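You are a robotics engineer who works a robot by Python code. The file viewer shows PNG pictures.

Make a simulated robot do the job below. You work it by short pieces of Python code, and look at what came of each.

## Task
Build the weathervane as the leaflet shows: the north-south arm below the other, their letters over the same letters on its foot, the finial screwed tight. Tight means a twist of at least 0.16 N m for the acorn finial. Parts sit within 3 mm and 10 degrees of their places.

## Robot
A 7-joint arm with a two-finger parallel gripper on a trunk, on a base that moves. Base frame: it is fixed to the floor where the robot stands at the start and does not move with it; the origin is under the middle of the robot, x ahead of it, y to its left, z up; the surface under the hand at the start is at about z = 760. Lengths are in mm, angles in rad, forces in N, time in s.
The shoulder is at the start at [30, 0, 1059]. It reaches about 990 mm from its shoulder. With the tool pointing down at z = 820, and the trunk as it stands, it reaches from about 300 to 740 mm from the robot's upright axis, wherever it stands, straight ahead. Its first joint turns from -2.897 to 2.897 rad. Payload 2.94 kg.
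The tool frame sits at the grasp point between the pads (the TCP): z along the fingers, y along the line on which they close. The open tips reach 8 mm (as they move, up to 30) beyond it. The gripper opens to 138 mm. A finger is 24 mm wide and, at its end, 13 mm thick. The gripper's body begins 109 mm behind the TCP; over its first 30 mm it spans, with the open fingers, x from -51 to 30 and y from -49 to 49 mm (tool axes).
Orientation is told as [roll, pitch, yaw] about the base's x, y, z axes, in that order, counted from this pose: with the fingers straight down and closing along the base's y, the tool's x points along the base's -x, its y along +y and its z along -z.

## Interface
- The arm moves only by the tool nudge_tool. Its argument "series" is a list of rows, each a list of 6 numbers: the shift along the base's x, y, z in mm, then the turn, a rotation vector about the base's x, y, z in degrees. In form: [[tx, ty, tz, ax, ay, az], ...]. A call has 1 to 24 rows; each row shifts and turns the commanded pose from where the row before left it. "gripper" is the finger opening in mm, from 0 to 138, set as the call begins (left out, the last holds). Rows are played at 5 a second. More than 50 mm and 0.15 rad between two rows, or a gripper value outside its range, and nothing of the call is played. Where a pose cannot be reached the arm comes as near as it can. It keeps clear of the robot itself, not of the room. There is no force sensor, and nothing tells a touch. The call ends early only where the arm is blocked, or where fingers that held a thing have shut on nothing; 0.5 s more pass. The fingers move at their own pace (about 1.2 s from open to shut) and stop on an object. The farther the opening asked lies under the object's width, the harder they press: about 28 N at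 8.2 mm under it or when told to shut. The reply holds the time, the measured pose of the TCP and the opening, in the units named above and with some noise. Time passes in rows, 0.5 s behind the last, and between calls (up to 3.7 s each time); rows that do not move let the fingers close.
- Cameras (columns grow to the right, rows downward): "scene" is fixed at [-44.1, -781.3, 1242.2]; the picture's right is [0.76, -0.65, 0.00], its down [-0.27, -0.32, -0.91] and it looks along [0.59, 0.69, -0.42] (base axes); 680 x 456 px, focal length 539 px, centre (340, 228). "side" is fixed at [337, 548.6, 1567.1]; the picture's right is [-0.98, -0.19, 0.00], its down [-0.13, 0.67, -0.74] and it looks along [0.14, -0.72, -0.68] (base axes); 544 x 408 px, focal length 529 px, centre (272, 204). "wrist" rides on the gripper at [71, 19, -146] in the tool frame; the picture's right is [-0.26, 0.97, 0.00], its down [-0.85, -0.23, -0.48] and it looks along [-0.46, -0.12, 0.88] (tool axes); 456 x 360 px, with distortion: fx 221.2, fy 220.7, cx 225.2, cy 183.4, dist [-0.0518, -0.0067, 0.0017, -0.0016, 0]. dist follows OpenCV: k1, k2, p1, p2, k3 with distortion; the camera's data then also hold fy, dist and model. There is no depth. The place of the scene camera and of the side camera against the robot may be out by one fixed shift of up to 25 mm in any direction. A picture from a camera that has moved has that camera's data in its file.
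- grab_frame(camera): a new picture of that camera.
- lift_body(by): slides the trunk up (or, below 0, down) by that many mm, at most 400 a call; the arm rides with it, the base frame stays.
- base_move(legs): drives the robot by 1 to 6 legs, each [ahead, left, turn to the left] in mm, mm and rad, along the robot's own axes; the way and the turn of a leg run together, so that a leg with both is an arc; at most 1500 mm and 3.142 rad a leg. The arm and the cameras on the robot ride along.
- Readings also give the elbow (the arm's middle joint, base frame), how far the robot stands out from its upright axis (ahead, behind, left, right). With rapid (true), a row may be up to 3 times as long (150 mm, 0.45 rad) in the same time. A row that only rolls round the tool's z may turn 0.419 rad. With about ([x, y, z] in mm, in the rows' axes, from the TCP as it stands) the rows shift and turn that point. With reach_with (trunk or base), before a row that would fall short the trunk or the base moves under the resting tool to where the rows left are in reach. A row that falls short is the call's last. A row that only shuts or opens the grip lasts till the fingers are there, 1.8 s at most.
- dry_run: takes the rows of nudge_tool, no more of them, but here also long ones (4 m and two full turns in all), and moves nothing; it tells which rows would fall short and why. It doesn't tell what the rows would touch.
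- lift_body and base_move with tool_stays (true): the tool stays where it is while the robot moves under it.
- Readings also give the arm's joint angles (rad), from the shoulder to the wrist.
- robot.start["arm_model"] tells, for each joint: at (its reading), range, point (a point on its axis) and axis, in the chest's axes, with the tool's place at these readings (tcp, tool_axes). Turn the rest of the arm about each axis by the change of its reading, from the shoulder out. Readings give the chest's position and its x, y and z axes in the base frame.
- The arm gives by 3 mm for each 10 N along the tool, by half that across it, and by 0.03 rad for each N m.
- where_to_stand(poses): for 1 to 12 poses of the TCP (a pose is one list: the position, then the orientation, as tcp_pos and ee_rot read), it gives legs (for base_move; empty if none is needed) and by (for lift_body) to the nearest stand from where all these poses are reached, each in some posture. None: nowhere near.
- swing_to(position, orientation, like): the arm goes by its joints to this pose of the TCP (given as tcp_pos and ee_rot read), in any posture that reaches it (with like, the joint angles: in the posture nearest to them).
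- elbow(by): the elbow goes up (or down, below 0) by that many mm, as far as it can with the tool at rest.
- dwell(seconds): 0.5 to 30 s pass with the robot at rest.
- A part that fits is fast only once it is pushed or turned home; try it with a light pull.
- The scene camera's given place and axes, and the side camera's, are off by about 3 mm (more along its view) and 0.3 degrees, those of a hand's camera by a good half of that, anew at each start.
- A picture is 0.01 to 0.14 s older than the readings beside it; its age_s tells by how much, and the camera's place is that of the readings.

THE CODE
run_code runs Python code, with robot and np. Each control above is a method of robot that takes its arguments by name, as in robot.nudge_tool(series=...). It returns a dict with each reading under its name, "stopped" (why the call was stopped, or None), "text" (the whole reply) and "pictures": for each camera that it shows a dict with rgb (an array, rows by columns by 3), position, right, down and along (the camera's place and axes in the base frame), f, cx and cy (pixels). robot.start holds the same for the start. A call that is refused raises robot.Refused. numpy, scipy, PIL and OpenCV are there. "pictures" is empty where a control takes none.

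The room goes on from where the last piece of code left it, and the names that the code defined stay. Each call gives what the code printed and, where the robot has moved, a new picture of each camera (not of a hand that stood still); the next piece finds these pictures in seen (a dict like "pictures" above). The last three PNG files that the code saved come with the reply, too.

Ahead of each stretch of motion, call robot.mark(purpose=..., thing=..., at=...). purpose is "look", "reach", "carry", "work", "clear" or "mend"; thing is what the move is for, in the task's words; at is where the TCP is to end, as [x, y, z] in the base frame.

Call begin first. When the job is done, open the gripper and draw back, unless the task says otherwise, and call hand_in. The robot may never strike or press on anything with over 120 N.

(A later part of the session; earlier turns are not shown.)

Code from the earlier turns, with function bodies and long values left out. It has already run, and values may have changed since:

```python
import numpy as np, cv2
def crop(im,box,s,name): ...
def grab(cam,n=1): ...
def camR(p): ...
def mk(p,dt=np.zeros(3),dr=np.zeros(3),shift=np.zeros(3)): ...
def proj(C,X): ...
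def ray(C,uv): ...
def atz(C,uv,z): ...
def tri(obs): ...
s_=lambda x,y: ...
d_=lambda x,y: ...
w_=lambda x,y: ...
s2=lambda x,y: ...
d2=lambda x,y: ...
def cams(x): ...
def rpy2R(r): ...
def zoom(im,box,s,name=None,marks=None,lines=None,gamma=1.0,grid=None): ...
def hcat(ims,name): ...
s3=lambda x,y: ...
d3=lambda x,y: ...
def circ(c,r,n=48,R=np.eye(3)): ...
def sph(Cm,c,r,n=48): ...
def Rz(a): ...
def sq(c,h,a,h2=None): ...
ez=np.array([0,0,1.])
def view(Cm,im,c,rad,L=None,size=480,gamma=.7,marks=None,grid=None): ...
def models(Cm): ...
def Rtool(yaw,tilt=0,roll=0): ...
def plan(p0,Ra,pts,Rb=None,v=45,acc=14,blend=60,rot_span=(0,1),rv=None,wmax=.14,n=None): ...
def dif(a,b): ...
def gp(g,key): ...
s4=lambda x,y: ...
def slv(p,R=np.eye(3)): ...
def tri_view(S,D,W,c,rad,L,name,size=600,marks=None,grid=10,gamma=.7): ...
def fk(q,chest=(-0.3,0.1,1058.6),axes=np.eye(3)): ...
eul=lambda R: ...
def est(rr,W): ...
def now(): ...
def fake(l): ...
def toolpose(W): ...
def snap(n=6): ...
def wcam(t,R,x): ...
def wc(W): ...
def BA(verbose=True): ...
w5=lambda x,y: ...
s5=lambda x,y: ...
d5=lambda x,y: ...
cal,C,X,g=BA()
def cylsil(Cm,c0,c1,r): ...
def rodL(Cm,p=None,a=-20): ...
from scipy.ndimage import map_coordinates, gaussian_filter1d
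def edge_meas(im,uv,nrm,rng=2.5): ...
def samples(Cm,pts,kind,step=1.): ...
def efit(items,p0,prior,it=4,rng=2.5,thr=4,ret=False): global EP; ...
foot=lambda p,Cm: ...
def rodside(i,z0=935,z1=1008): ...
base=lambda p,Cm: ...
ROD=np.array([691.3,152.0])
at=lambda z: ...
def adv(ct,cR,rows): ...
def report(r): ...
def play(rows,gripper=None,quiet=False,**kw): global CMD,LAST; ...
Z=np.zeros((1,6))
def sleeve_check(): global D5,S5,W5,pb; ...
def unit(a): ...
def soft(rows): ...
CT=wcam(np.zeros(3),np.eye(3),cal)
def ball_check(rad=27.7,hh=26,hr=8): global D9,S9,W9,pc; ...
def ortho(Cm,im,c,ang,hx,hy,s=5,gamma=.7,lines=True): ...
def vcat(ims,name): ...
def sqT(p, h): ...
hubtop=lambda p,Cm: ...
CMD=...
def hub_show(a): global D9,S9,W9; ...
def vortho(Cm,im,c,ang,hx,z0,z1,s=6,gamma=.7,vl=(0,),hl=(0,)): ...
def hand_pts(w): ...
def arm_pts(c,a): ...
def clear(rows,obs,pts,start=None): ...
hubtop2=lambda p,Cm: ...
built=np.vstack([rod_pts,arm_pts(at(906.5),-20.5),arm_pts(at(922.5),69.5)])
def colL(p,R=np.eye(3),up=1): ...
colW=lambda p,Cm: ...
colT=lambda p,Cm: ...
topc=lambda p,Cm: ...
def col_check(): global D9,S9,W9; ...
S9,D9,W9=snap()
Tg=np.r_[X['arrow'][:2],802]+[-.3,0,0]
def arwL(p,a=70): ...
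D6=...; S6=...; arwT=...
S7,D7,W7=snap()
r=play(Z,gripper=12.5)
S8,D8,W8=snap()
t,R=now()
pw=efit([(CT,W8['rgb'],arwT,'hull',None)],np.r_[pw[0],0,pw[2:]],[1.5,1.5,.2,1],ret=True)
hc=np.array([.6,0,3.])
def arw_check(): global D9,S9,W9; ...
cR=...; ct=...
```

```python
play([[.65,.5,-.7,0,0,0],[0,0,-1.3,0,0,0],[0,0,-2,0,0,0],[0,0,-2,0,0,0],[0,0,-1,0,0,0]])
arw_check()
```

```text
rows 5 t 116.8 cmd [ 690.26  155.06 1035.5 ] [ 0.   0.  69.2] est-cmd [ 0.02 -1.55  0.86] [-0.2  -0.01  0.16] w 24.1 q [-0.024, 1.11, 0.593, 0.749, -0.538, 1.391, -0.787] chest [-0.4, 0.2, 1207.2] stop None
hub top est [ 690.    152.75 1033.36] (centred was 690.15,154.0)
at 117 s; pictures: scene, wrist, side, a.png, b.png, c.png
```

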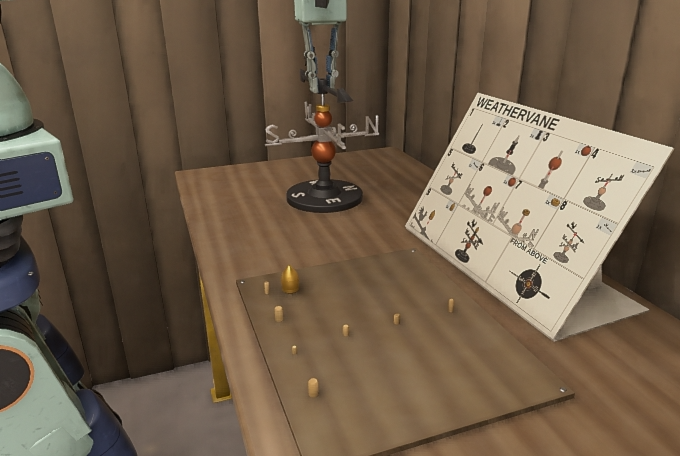

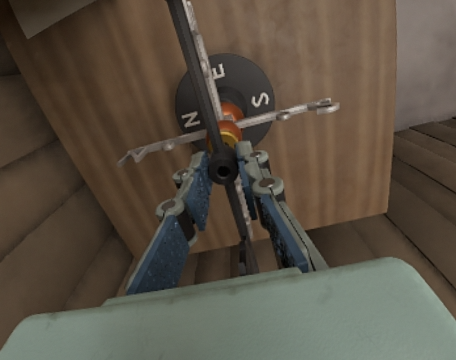

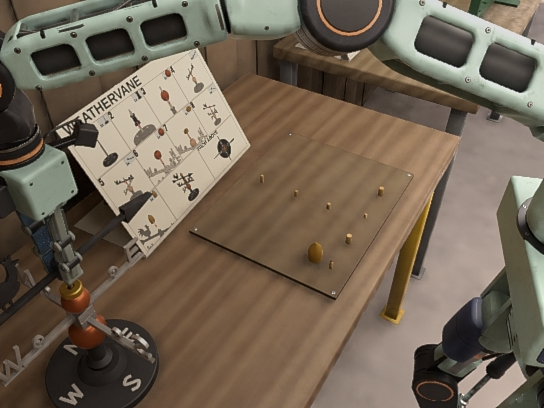

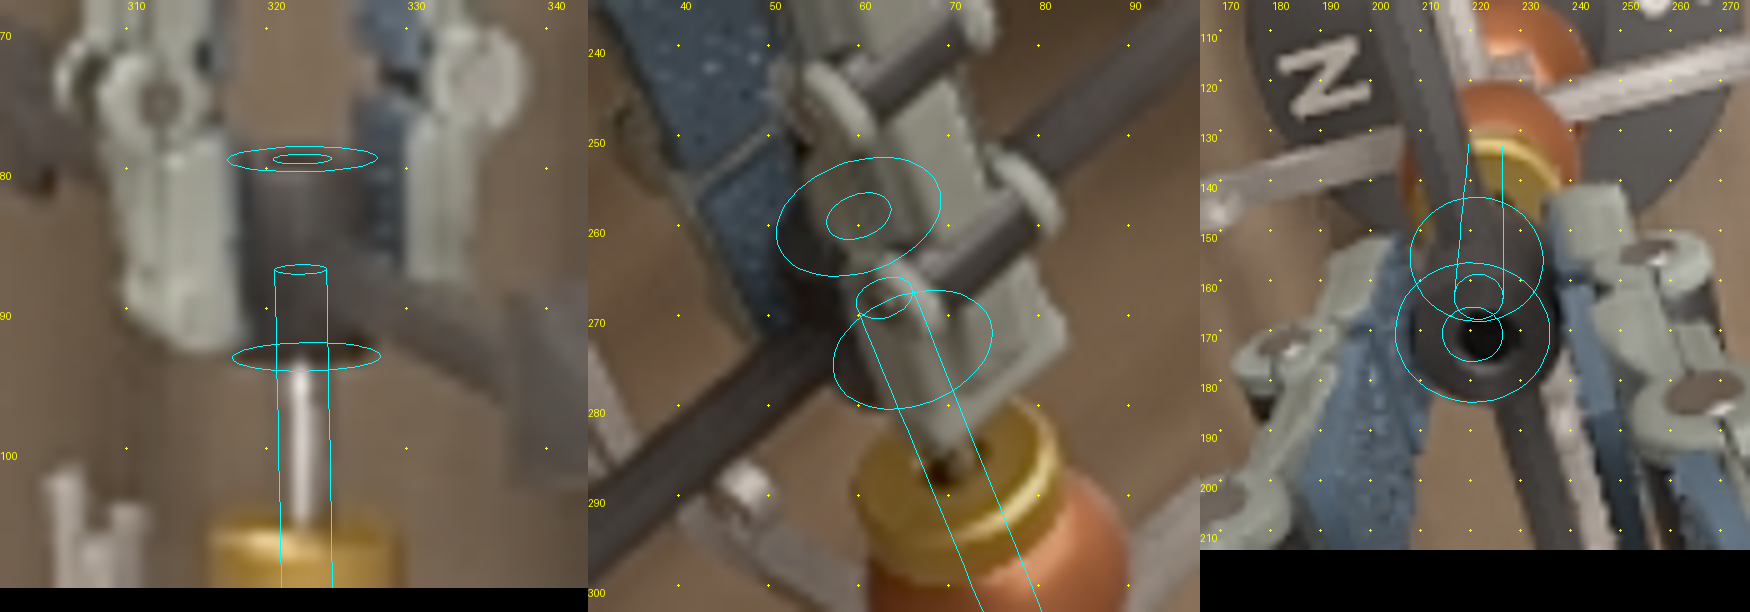

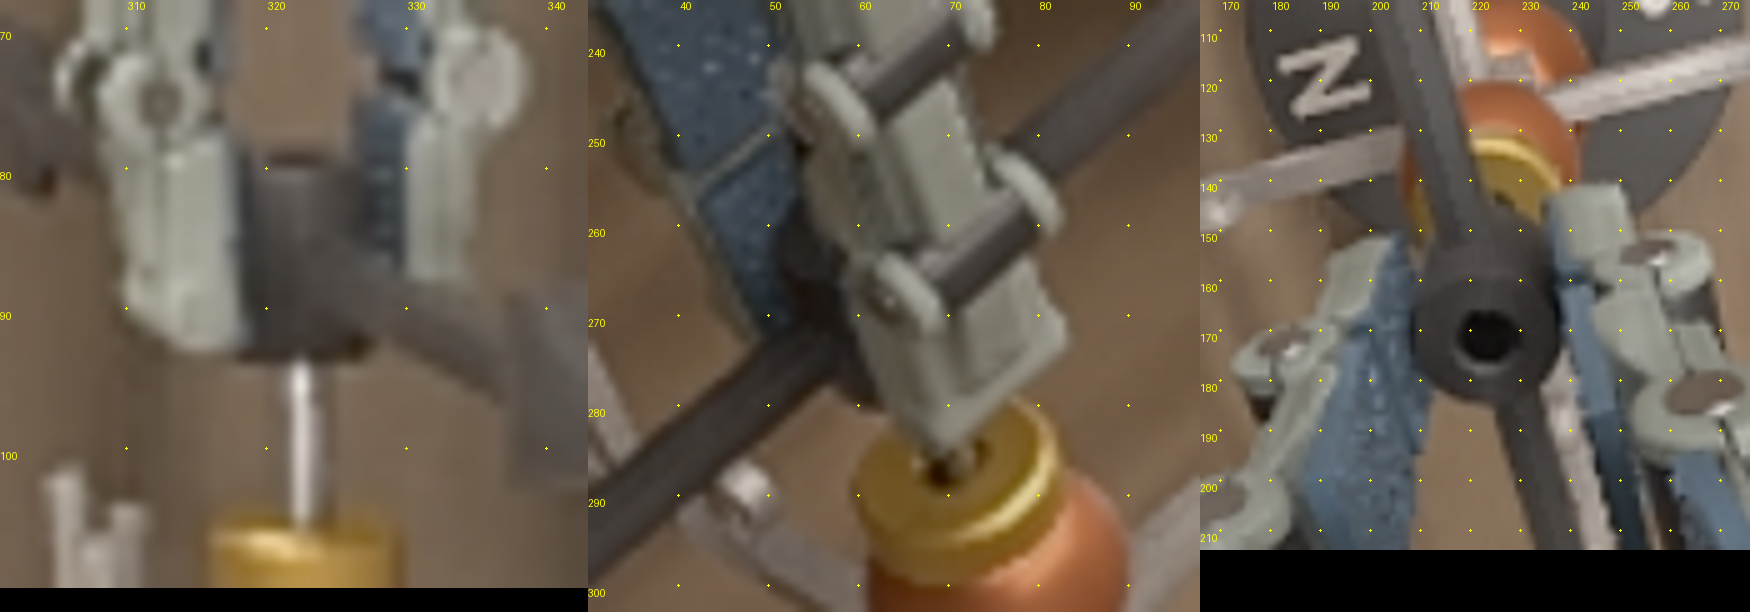

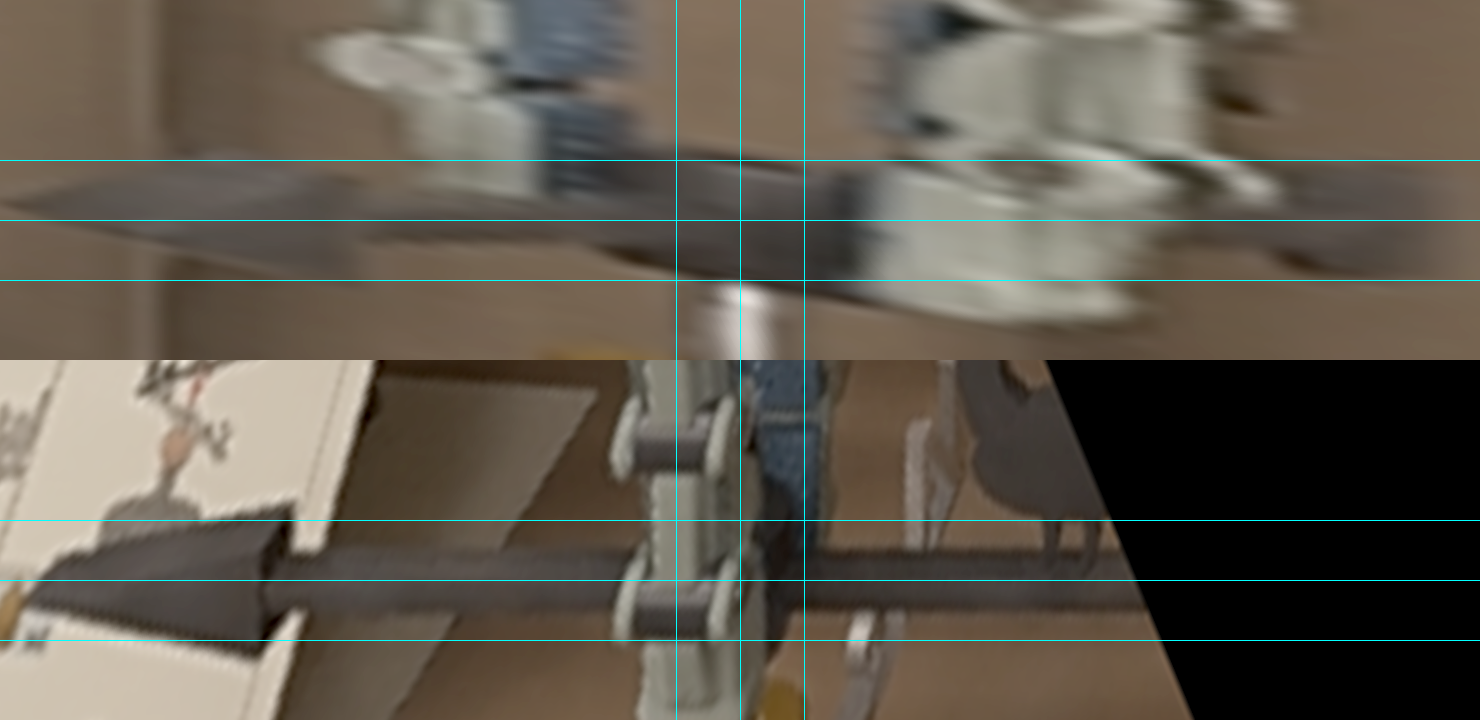

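```python
ct,cR=CMD
play(plan(ct,cR,[ct+[-.1,-.3,-25.6]],v=7,acc=3))
arw_check()
hcat([vortho(C['S'],S9['rgb'],np.r_[X['fin'][:2],768],-34,25,-10,55,s=12,hl=(0,10,20,30,40)),vortho(C['D'],D9['rgb'],np.r_[X['fin'][:2],768],184,25,-15,55,s=12,hl=(0,10,20,30,40)),zoom(W7['rgb'],(396,200,456,270),10)],'a.png')
```

```text
rows 6 t 118.3 cmd [ 690.16  154.76 1009.9 ] [ 0.   0.  69.2] est-cmd [ 0.36 -1.49  0.57] [-0.22 -0.02  0.16] w 24.1 q [-0.021, 1.134, 0.581, 0.778, -0.541, 1.34, -0.78] chest [-0.5, 0.2, 1207.2] stop None
hub top est [ 690.24  152.51 1007.47] (centred was 690.15,154.0)
at 118 s; pictures: scene, wrist, side, b.png, c.png, a.png
```

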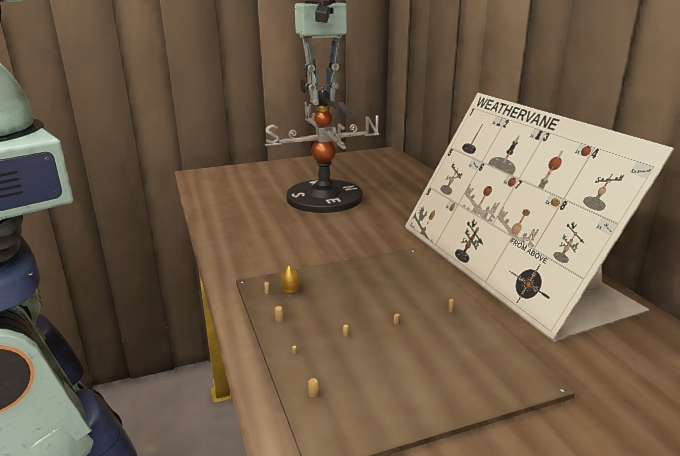

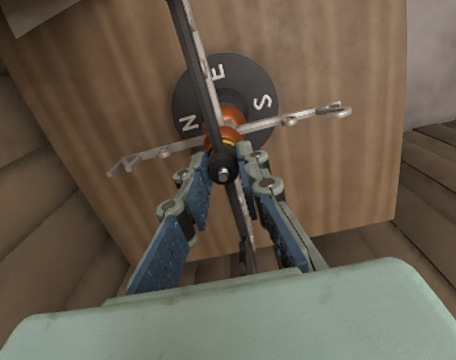

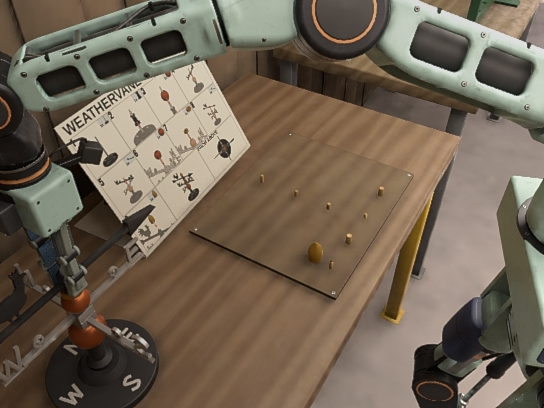

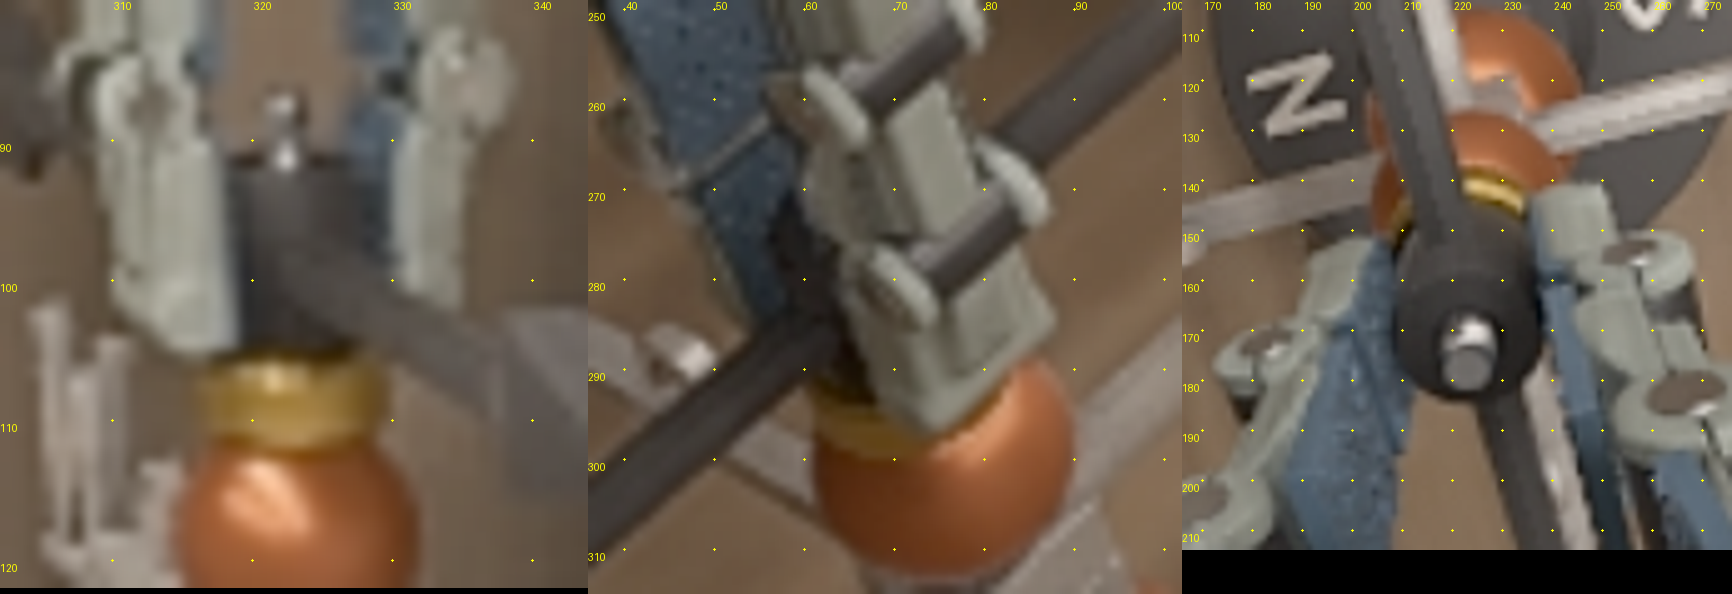

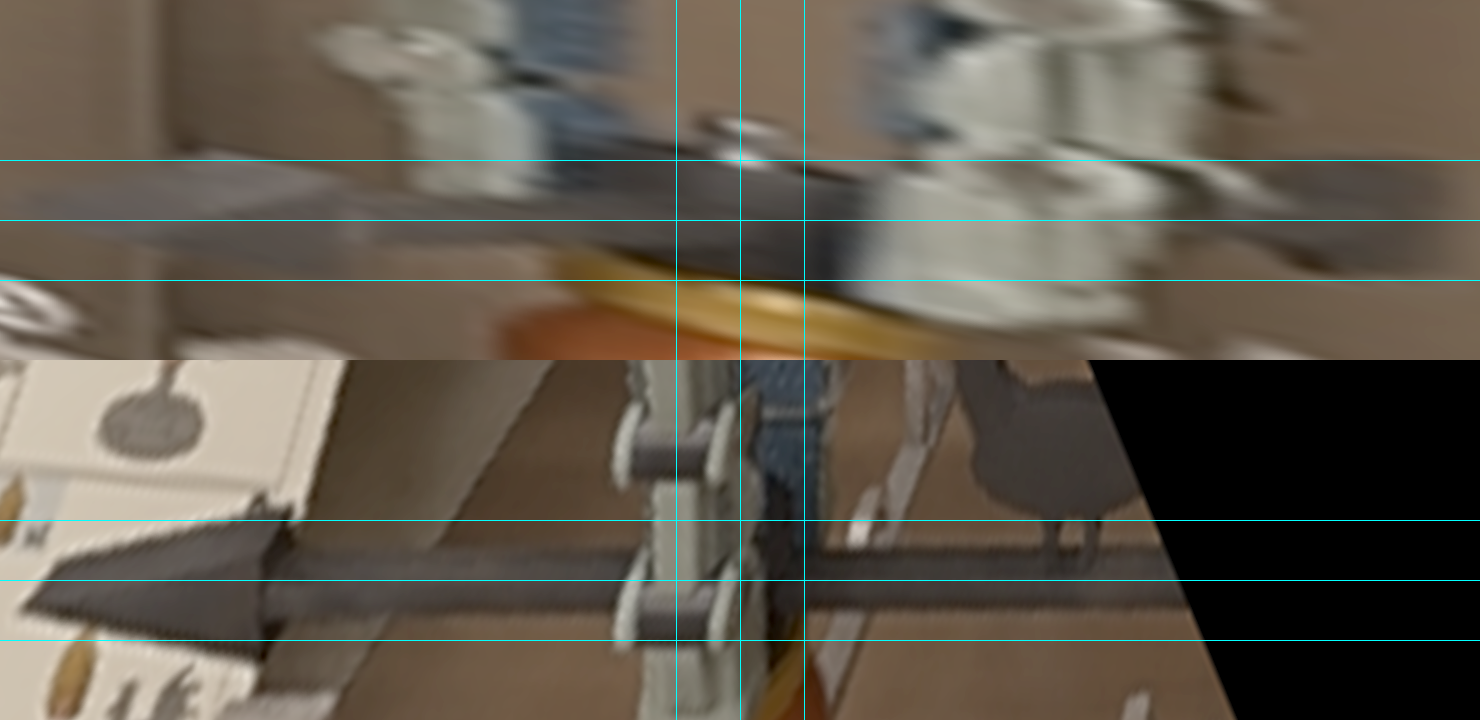

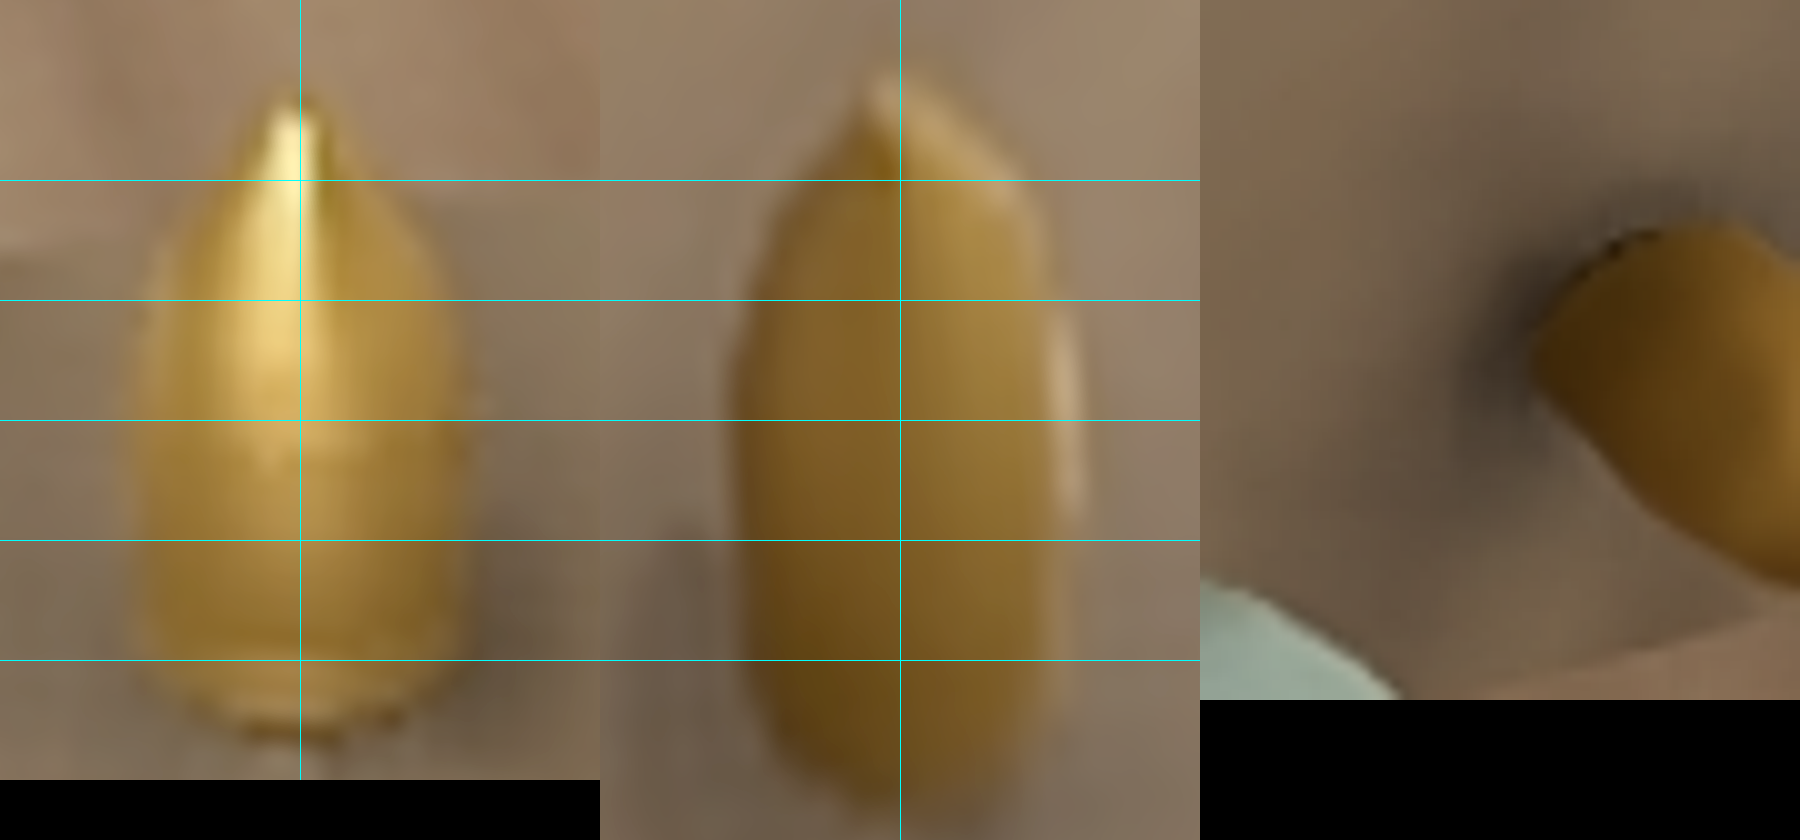

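```python
ct,cR=CMD
roos2=np.array([at(993)+unit(69.5)*s+ez*h for s in range(45,140,5) for h in range(15,82,5)])
arw2=np.array([at(993)+unit(69.5)*s+ez*h for s in range(-176,177,5) for h in ((0,5) if abs(s)<105 else (0,15))])
built2=np.vstack([built,roos2,arw2])
FIN=np.array([378.1,-147.4,768])
Rg=Rtool(128); Tg=FIN+ez*34+[-.5,.3,0]; pre=Tg+ez*52
rows=np.vstack([Z,soft(plan(ct,cR,[ct+ez*72,at(1075)+unit(-140)*150,pre+ez*65,pre],Rg,blend=[28,70,50],acc=11,v=47,rot_span=(.2,.85)))])
cl=clear(rows,built2,hand_pts(46));print(cl)
dr=robot.dry_run(series=rows[1:].tolist())['text'];print(len(rows),dr)
PROF=[(0,12.3),(1.5,13.4),(8,13.6),(14,14.1),(20,14.2),(26,13.3),(32,11),(37,7.5),(41,4.2),(46,1.5)]
def finL(b,up=ez): return [circ(b+up*h,r,48) for h,r in PROF]
finT=lambda p,Cm:np.vstack([circ(p[:3]-ez*h,r*p[3],48) for h,r in PROF])
finW=lambda p,Cm:np.vstack([circ(p[:3]+ez*h,r*p[3],48) for h,r in PROF])
print('finial static',efit([(C['S'],S9['rgb'],finW,'hull',None),(C['D'],D9['rgb'],finW,'hull',None)],np.r_[FIN,1],[2,2,2,.1],ret=True))
if 'every row' in dr and min(cl[2:])>12:
    robot.mark(purpose='clear',thing='arrow',at=(ct+ez*70).round(1).tolist())
    play(rows[:1],gripper=46)
    robot.mark(purpose='reach',thing='acorn finial',at=Tg.round(1).tolist())
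    play(rows[1:])
    S6,D6,W6=snap(); t,R=now()
    tri_view(S6,D6,W6,FIN+25*ez,55,finL(FIN)[::2],'a.png')
    print(efit([(CT,W6['rgb'],finT,'hull',None)],np.r_[R.T@(FIN-t),1],[1.5,1.5,.2,.1],ret=True),R.T@(FIN-t))
    hcat([view(C[k],v['rgb'],at(960),150,size=800,gamma=.7) for k,v in(('S',S6),('D',D6))],'b.png')
    print('foot',efit([(C['S'],S6['rgb'],foot,'hull',None),(C['D'],D6['rgb'],foot,'hull',None)],np.r_[ROD,773.5,90],[3,3,.2,2],ret=True))
```

```text
[17, 17, 17, 18, 33, 44, 41, 45, 55, 68, 97, 131, 167, 201, 224, 232, 233, 233]
18 every row is in reach
 n [65, 56] mad px 0.21 sd [0.09 0.14 0.14 0.01]
finial static [ 379.08 -146.66  769.24    0.96]
rows 1 t 119.0 cmd [ 690.16  154.76 1009.9 ] [ 0.   0.  69.2] est-cmd [1.24 0.26 0.31] [ 0.19 -0.44  0.17] w 45.4 q [-0.016, 1.127, 0.585, 0.792, -0.539, 1.326, -0.778] chest [-0.3, 0.4, 1207.2] stop None
rows 17 t 122.8 cmd [ 377.6 -147.1  854. ] [  0.   0. 128.] est-cmd [ 0.61 -0.26 -0.89] [ 0.13 -0.03 -0.01] w 45.4 q [0.887, 0.812, 0.546, 2.185, -1.07, 0.442, -1.698] chest [-0.4, 0.4, 1207.0] stop None
 n [99] mad px 0.17 sd [0.09 0.06 0.2  0.  ]
[-0.42  0.72 85.12  1.03] [ 0.08  0.27 85.11]
 n [164, 232] mad px 0.13 sd [0.05 0.06 0.07 0.03]
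foot [691.2  152.11 773.5   90.04]
at 123 s; pictures: scene, wrist, side, a.png, b.png
```

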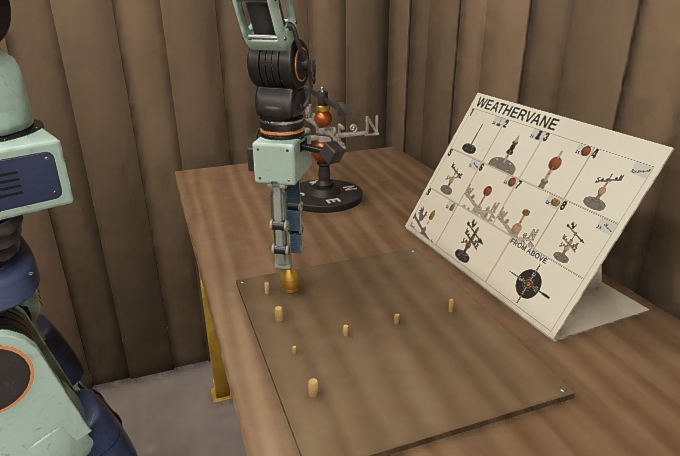

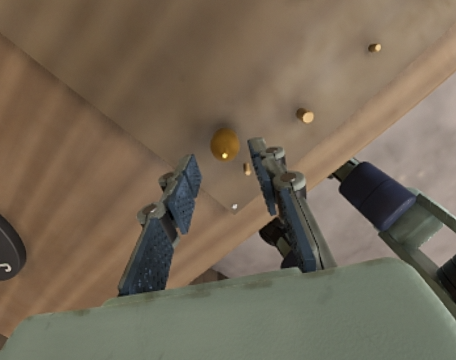

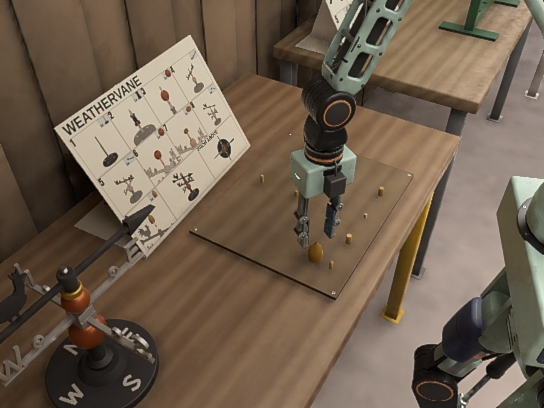

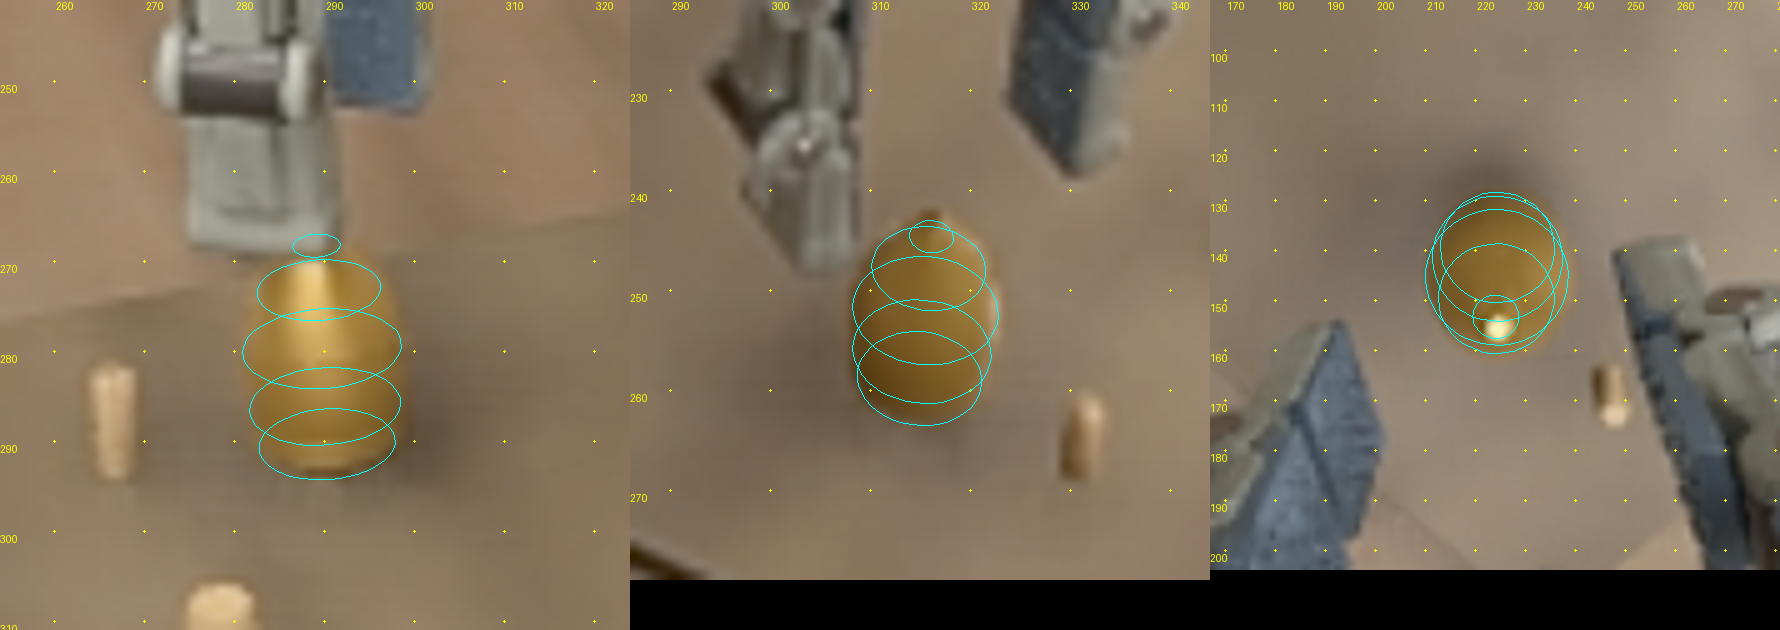

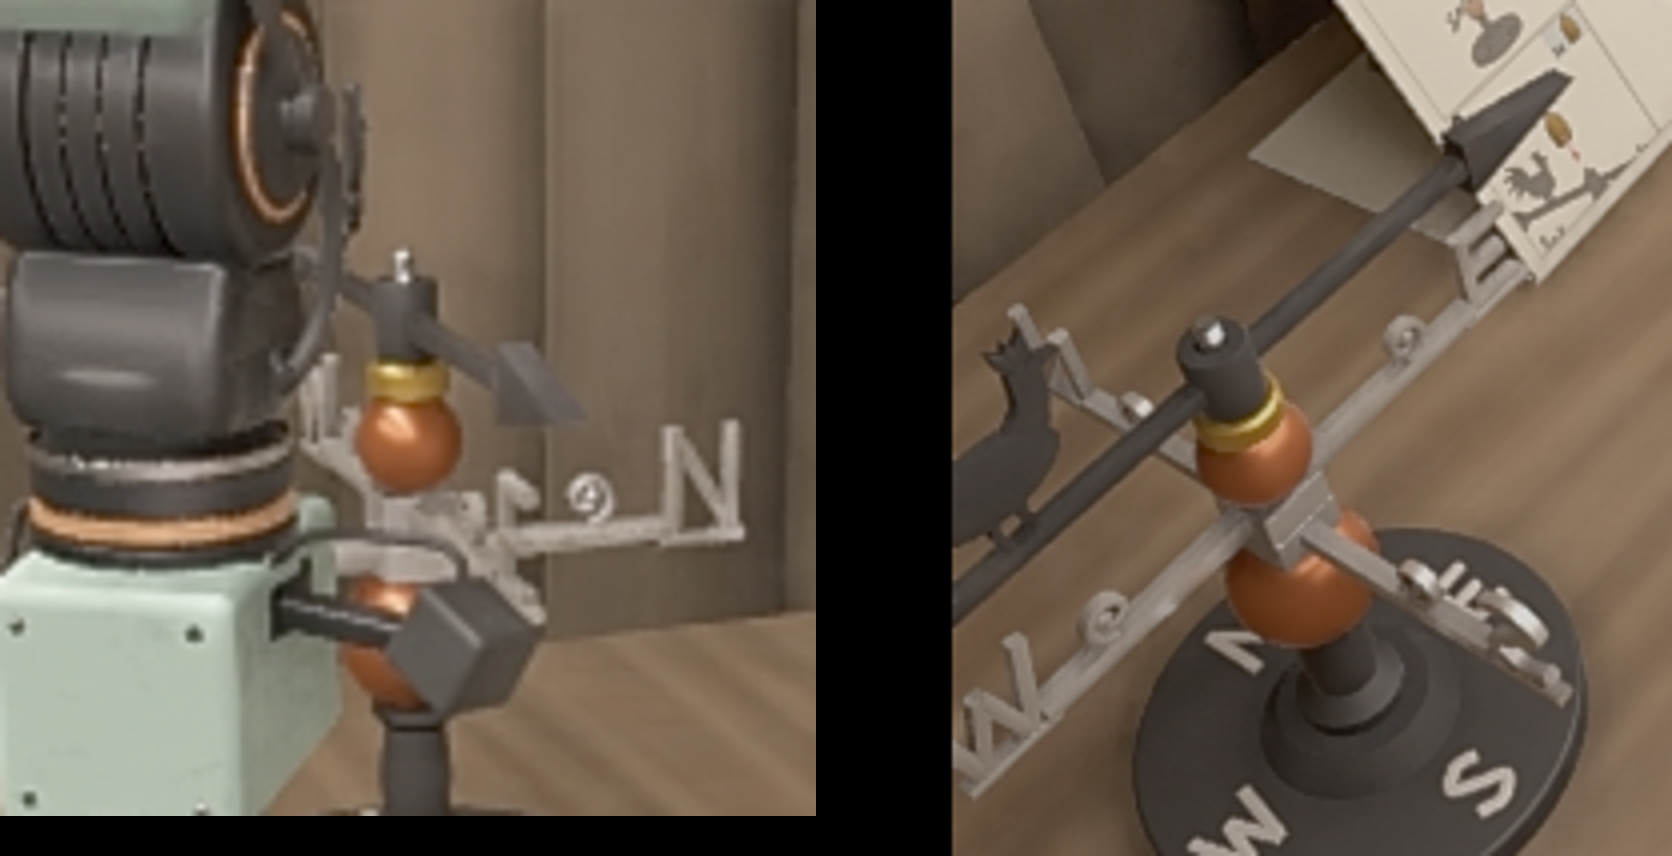

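```python
SB,DB=S6,D6
ct,cR=CMD
play(soft(plan(ct,cR,[Tg+cR@np.array([-.2,.5,0])+ez*.3],v=16,acc=6)))
S7,D7,W7=snap(); t,R=now()
pw=efit([(CT,W7['rgb'],finT,'hull',None)],np.r_[R.T@(FIN-t),1],[1.5,1.5,.2,.1],ret=True);print(pw,R.T@(FIN-t))
hcat([zoom(W7['rgb'],(195,130,255,195),12,lines=[proj(CT,circ(pw[:3]-ez*h,r*pw[3])) for h,r in PROF[::3]],marks=[proj(CT,[0,0,pw[2]-46.5])],gamma=.7),zoom(W7['rgb'],(195,130,255,195),12,gamma=.7)],'a.png')
```

```text
rows 6 t 124.2 cmd [ 377.08 -147.25  802.3 ] [  0.   0. 128.] est-cmd [ 1.32 -1.66  1.4 ] [ 0.08 -0.08 -0.02] w 45.4 q [0.782, 0.925, 0.412, 2.138, -1.23, 0.344, -1.548] chest [0.2, 0.2, 1209.3] stop None
 n [121] mad px 0.2 sd [0.11 0.06 0.2  0.  ]
[-1.37 -0.84 35.68  1.03] [-1.37 -0.62 35.7 ]
at 124 s; pictures: scene, wrist, side, a.png
```

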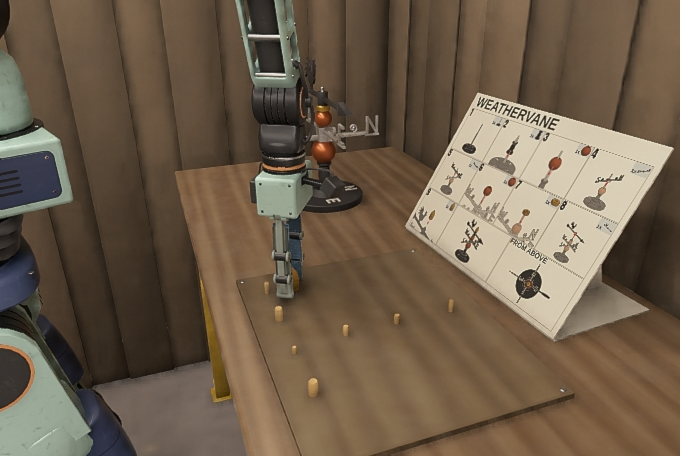

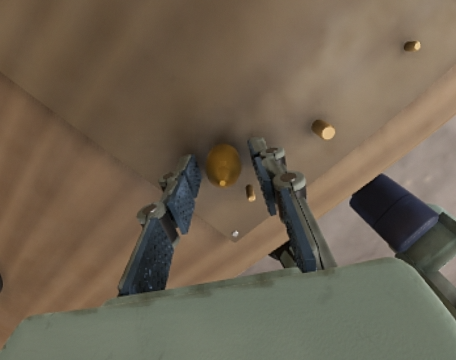

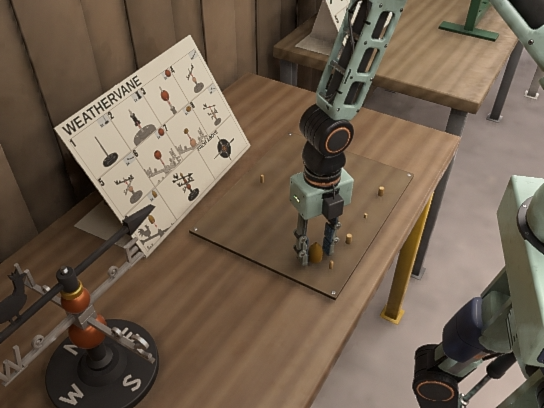

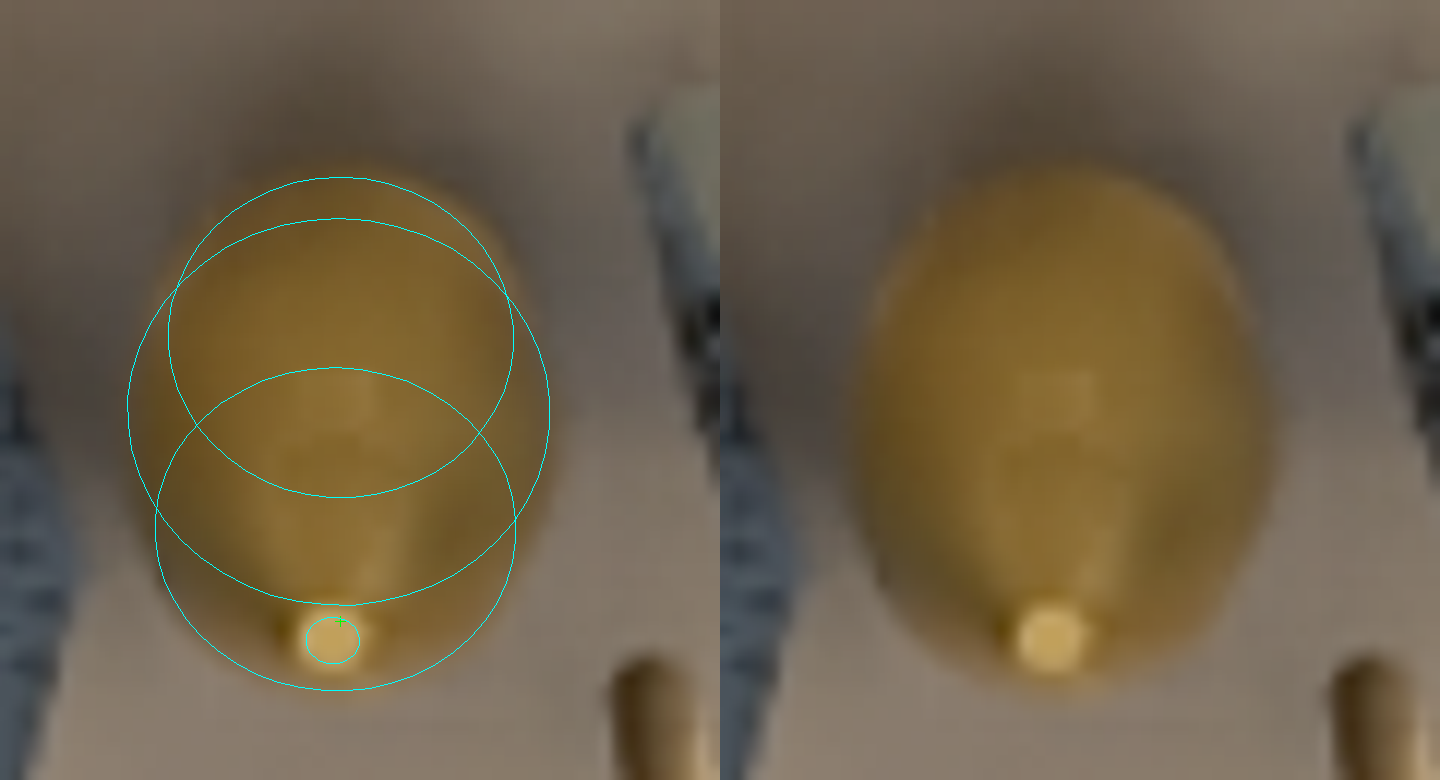

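```python
ct,cR=CMD
play([np.r_[cR@np.array([-.9,-.7,1.2]),0,0,0]],gripper=36)
S7,D7,W7=snap(); t,R=now()
pw=efit([(CT,W7['rgb'],finT,'hull',None)],np.r_[R.T@(FIN-t),1.03],[1.5,1.5,.2,.1],ret=True);print(pw,R.T@(FIN-t))
if np.abs(pw[:2]).max()<.9:
    r=play(Z,gripper=16)
    S8,D8,W8=snap(); t,R=now()
    pw=efit([(CT,W8['rgb'],finT,'hull',None)],np.r_[R.T@(FIN-t),1.03],[1.5,1.5,.2,.1],ret=True);print(pw,R.T@(FIN-t))
    hcat([zoom(w['rgb'],(195,130,255,195),12,marks=[proj(CT,[0,0,pw[2]-46])],gamma=.7) for w in(W7,W8)],'a.png')
```

```text
rows 1 t 124.9 cmd [ 377.08 -146.11  801.1 ] [  0.   0. 128.] est-cmd [ 1.5  -1.92  0.98] [ 0.08 -0.04 -0.01] w 35.7 q [0.777, 0.929, 0.41, 2.136, -1.232, 0.344, -1.543] chest [0.1, 0.1, 1209.3] stop None
 n [122] mad px 0.18 sd [0.1  0.05 0.2  0.  ]
[-1.4   0.1  34.07  1.04] [-0.77  0.03 34.08]
at 125 s; pictures: scene, wrist, side
```

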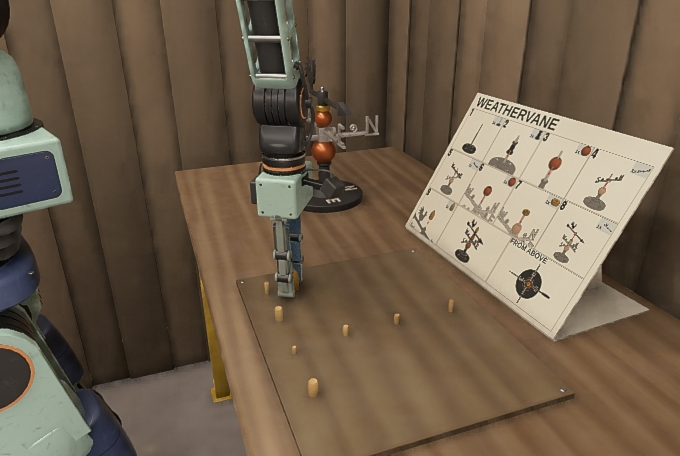

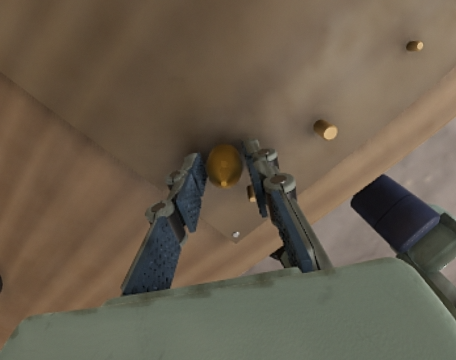

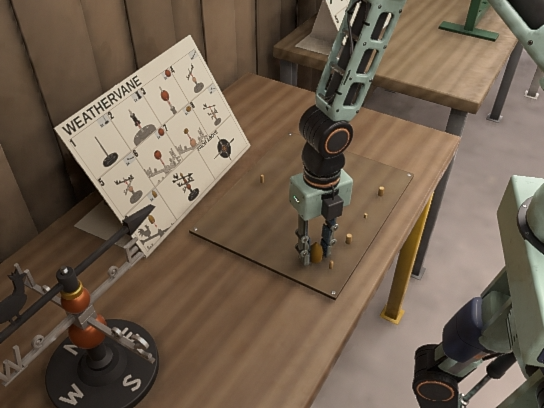

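```python
ct,cR=CMD
r=play([np.r_[cR@np.array([-.8,0,0]),0,0,0],np.zeros(6)],gripper=16)
S8,D8,W8=snap(); t,R=now()
pw=efit([(CT,W8['rgb'],finT,'hull',None)],np.r_[R.T@(FIN-t),1.03],[1.5,1.5,.2,.1],ret=True);print(pw,R.T@(FIN-t))
hcat([zoom(w['rgb'],(195,130,255,195),12,marks=[proj(CT,[0,0,pw[2]-46])],gamma=.7) for w in(W7,W8)],'a.png')
```

```text
rows 2 t 125.9 cmd [ 376.59 -145.48  801.1 ] [  0.   0. 128.] est-cmd [ 1.59 -1.98  1.89] [ 0.1  -0.06 -0.04] w 28.4 q [0.777, 0.925, 0.41, 2.14, -1.232, 0.342, -1.541] chest [0.2, 0.1, 1209.3] stop None
 n [121] mad px 0.23 sd [0.1  0.06 0.2  0.  ]
[-0.79 -0.37 34.97  1.04] [-0.07  0.1  34.99]
at 126 s; pictures: scene, wrist, side, a.png
```

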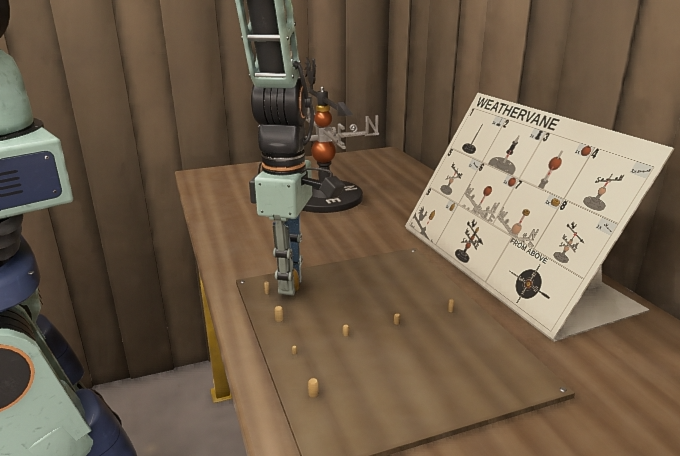

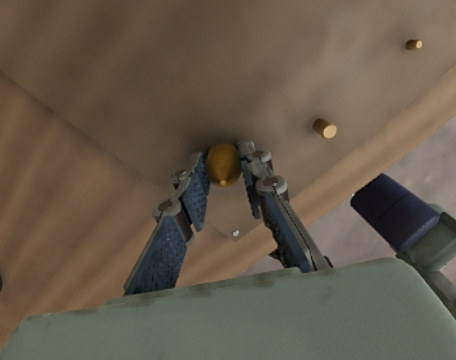

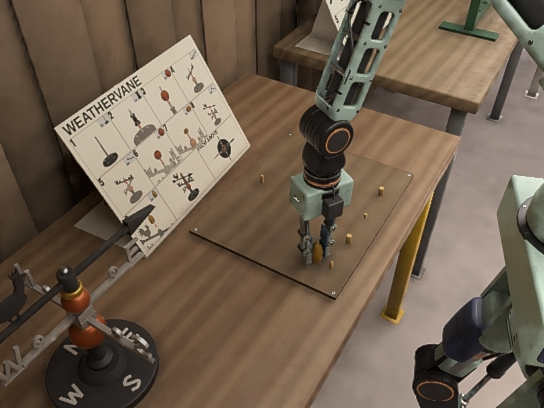

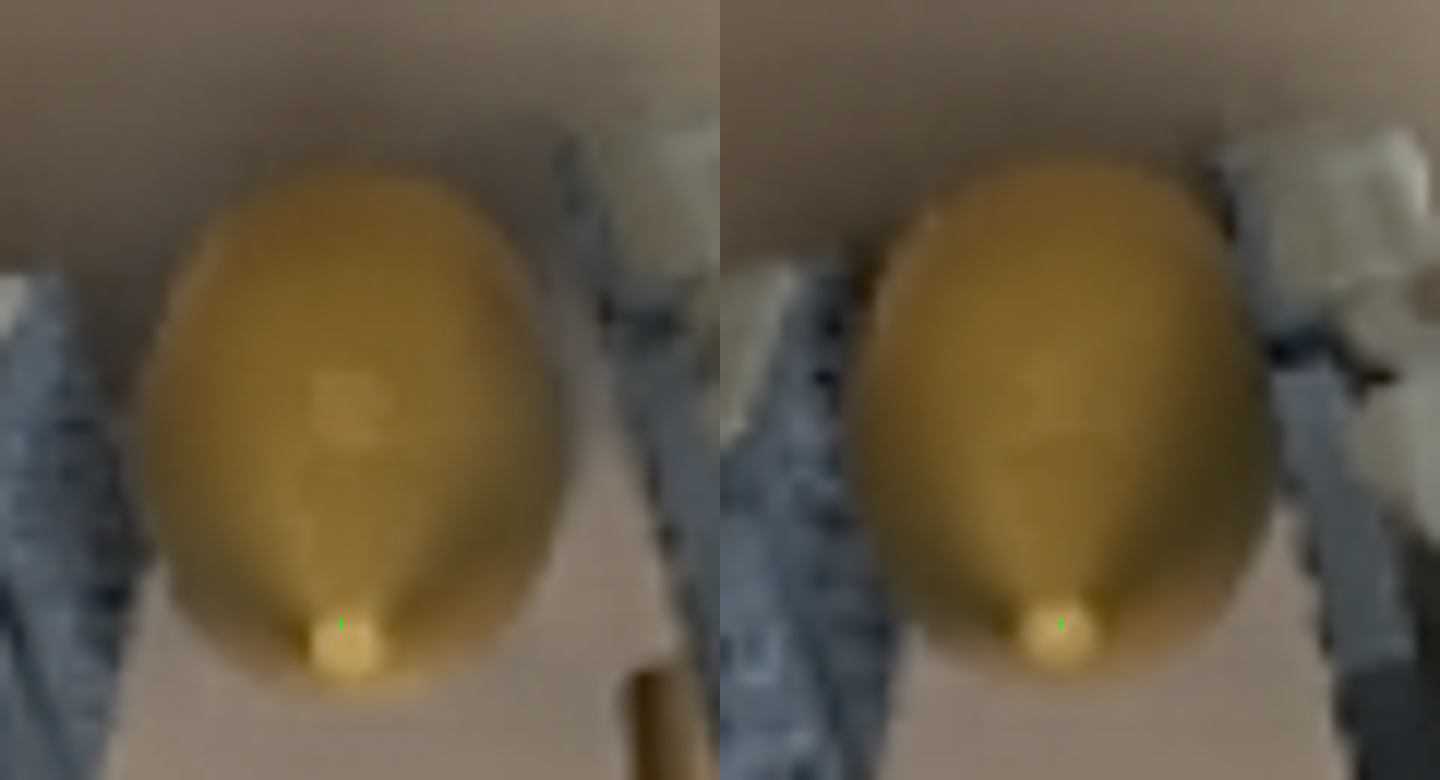

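```python
hc=np.array([-.4,0,34.6])
ct,cR=CMD; Rp=Rtool(182); Tp=np.array([690.2,153.6,1016.5+6])-Rp@hc
rows=soft(plan(ct,cR,[ct+ez*150,Tp+np.array([-130,-85,22]),Tp],Rp,blend=[85,80],v=45,acc=10,rot_span=(.12,.8)))
cl=clear(rows,built2,np.vstack([hand_pts(28),circ(hc,13)]));print(cl)
dr=robot.dry_run(series=rows.tolist())['text'];print(len(rows),dr)
def gold(im):
    def m(u,n):
        v=np.stack([map_coordinates(im[...,c].astype(float),[(u-1.5*n)[:,1]-.5,(u-1.5*n)[:,0]-.5],order=1) for c in range(3)],-1)
        return v[:,1]/(v[:,2]+2)>1.55
    return m
def fin_check():
    global S9,D9,W9
    S9,D9,W9=snap(); t,R=now(); c=t+R@hc; print('finial base est',c)
    print('in hand',efit([(CT,W9['rgb'],finT,'hull',None)],pw,[1.5,1.5,.2,.1]))
    print('foot by wrist',efit([(wc(W9),W9['rgb'],foot,'hull',lambda u,n:u[:,1]<138)],np.r_[ROD,773.5,90],[3,3,.5,2]))
    c=c+[.6,-.7,0]
    tri_view(S9,D9,W9,c+10*ez,50,lambda cm:[finL(c)[i] for i in(0,4,9)]+[circ(at(1016.5),3.3),circ(at(1008),11.5)],'a.png')
    tri_view(S9,D9,W9,c+10*ez,50,[],'b.png')
if 'every row' in dr and min(cl[:-4])>8:
    robot.mark(purpose='carry',thing='acorn finial',at=(at(1013)-Rp@hc).round(1).tolist())
    r=play(rows); fin_check(); print(r['text'])
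```

```text
[233, 233, 233, 228, 215, 196, 168, 139, 119, 107, 87, 69, 50, 40, 18, 10, 7, 4]
18 every row is in reach
rows 18 t 129.9 cmd [ 690.6   153.61 1057.1 ] [   0.    0. -178.] est-cmd [ 1.28 -1.61  1.02] [ 0.17  0.17 -0.2 ] w 28.4 q [0.056, 1.183, 0.951, 0.691, -0.852, 1.52, -2.683] chest [-0.9, -0.1, 1208.1] stop None
finial base est [ 691.38  152.1  1023.53]
in hand [-0.51 -0.29 34.97  1.05]
foot by wrist [689.24 151.7  773.51  90.2 ]
time: 129.9
tcp_pos: [692.9, 152.7, 1057.7]
ee_rot: [-0.004, -0.003, -3.111]
width: 28.4
joint angles: [0.056, 1.183, 0.951, 0.691, -0.852, 1.52, -2.683]
elbow: [369.6, 6.4, 1324.4]
joints allow a turn about the tool's z of: [5.934, -0.349]
trunk travel left (down, up): [-429.0, 25.0]
robot x, y, heading: [1.5, 1.9, 0.0]
stands out: [790.0, 283.0, 283.0, 283.0]
chest position: [-0.9, -0.1, 1208.1]
chest axes: [[1.0, 0.0, 0.0], [0.0, 1.0, 0.0], [0.0, 0.0, 1.0]]
at 130 s; pictures: scene, wrist, side, a.png, b.png
```

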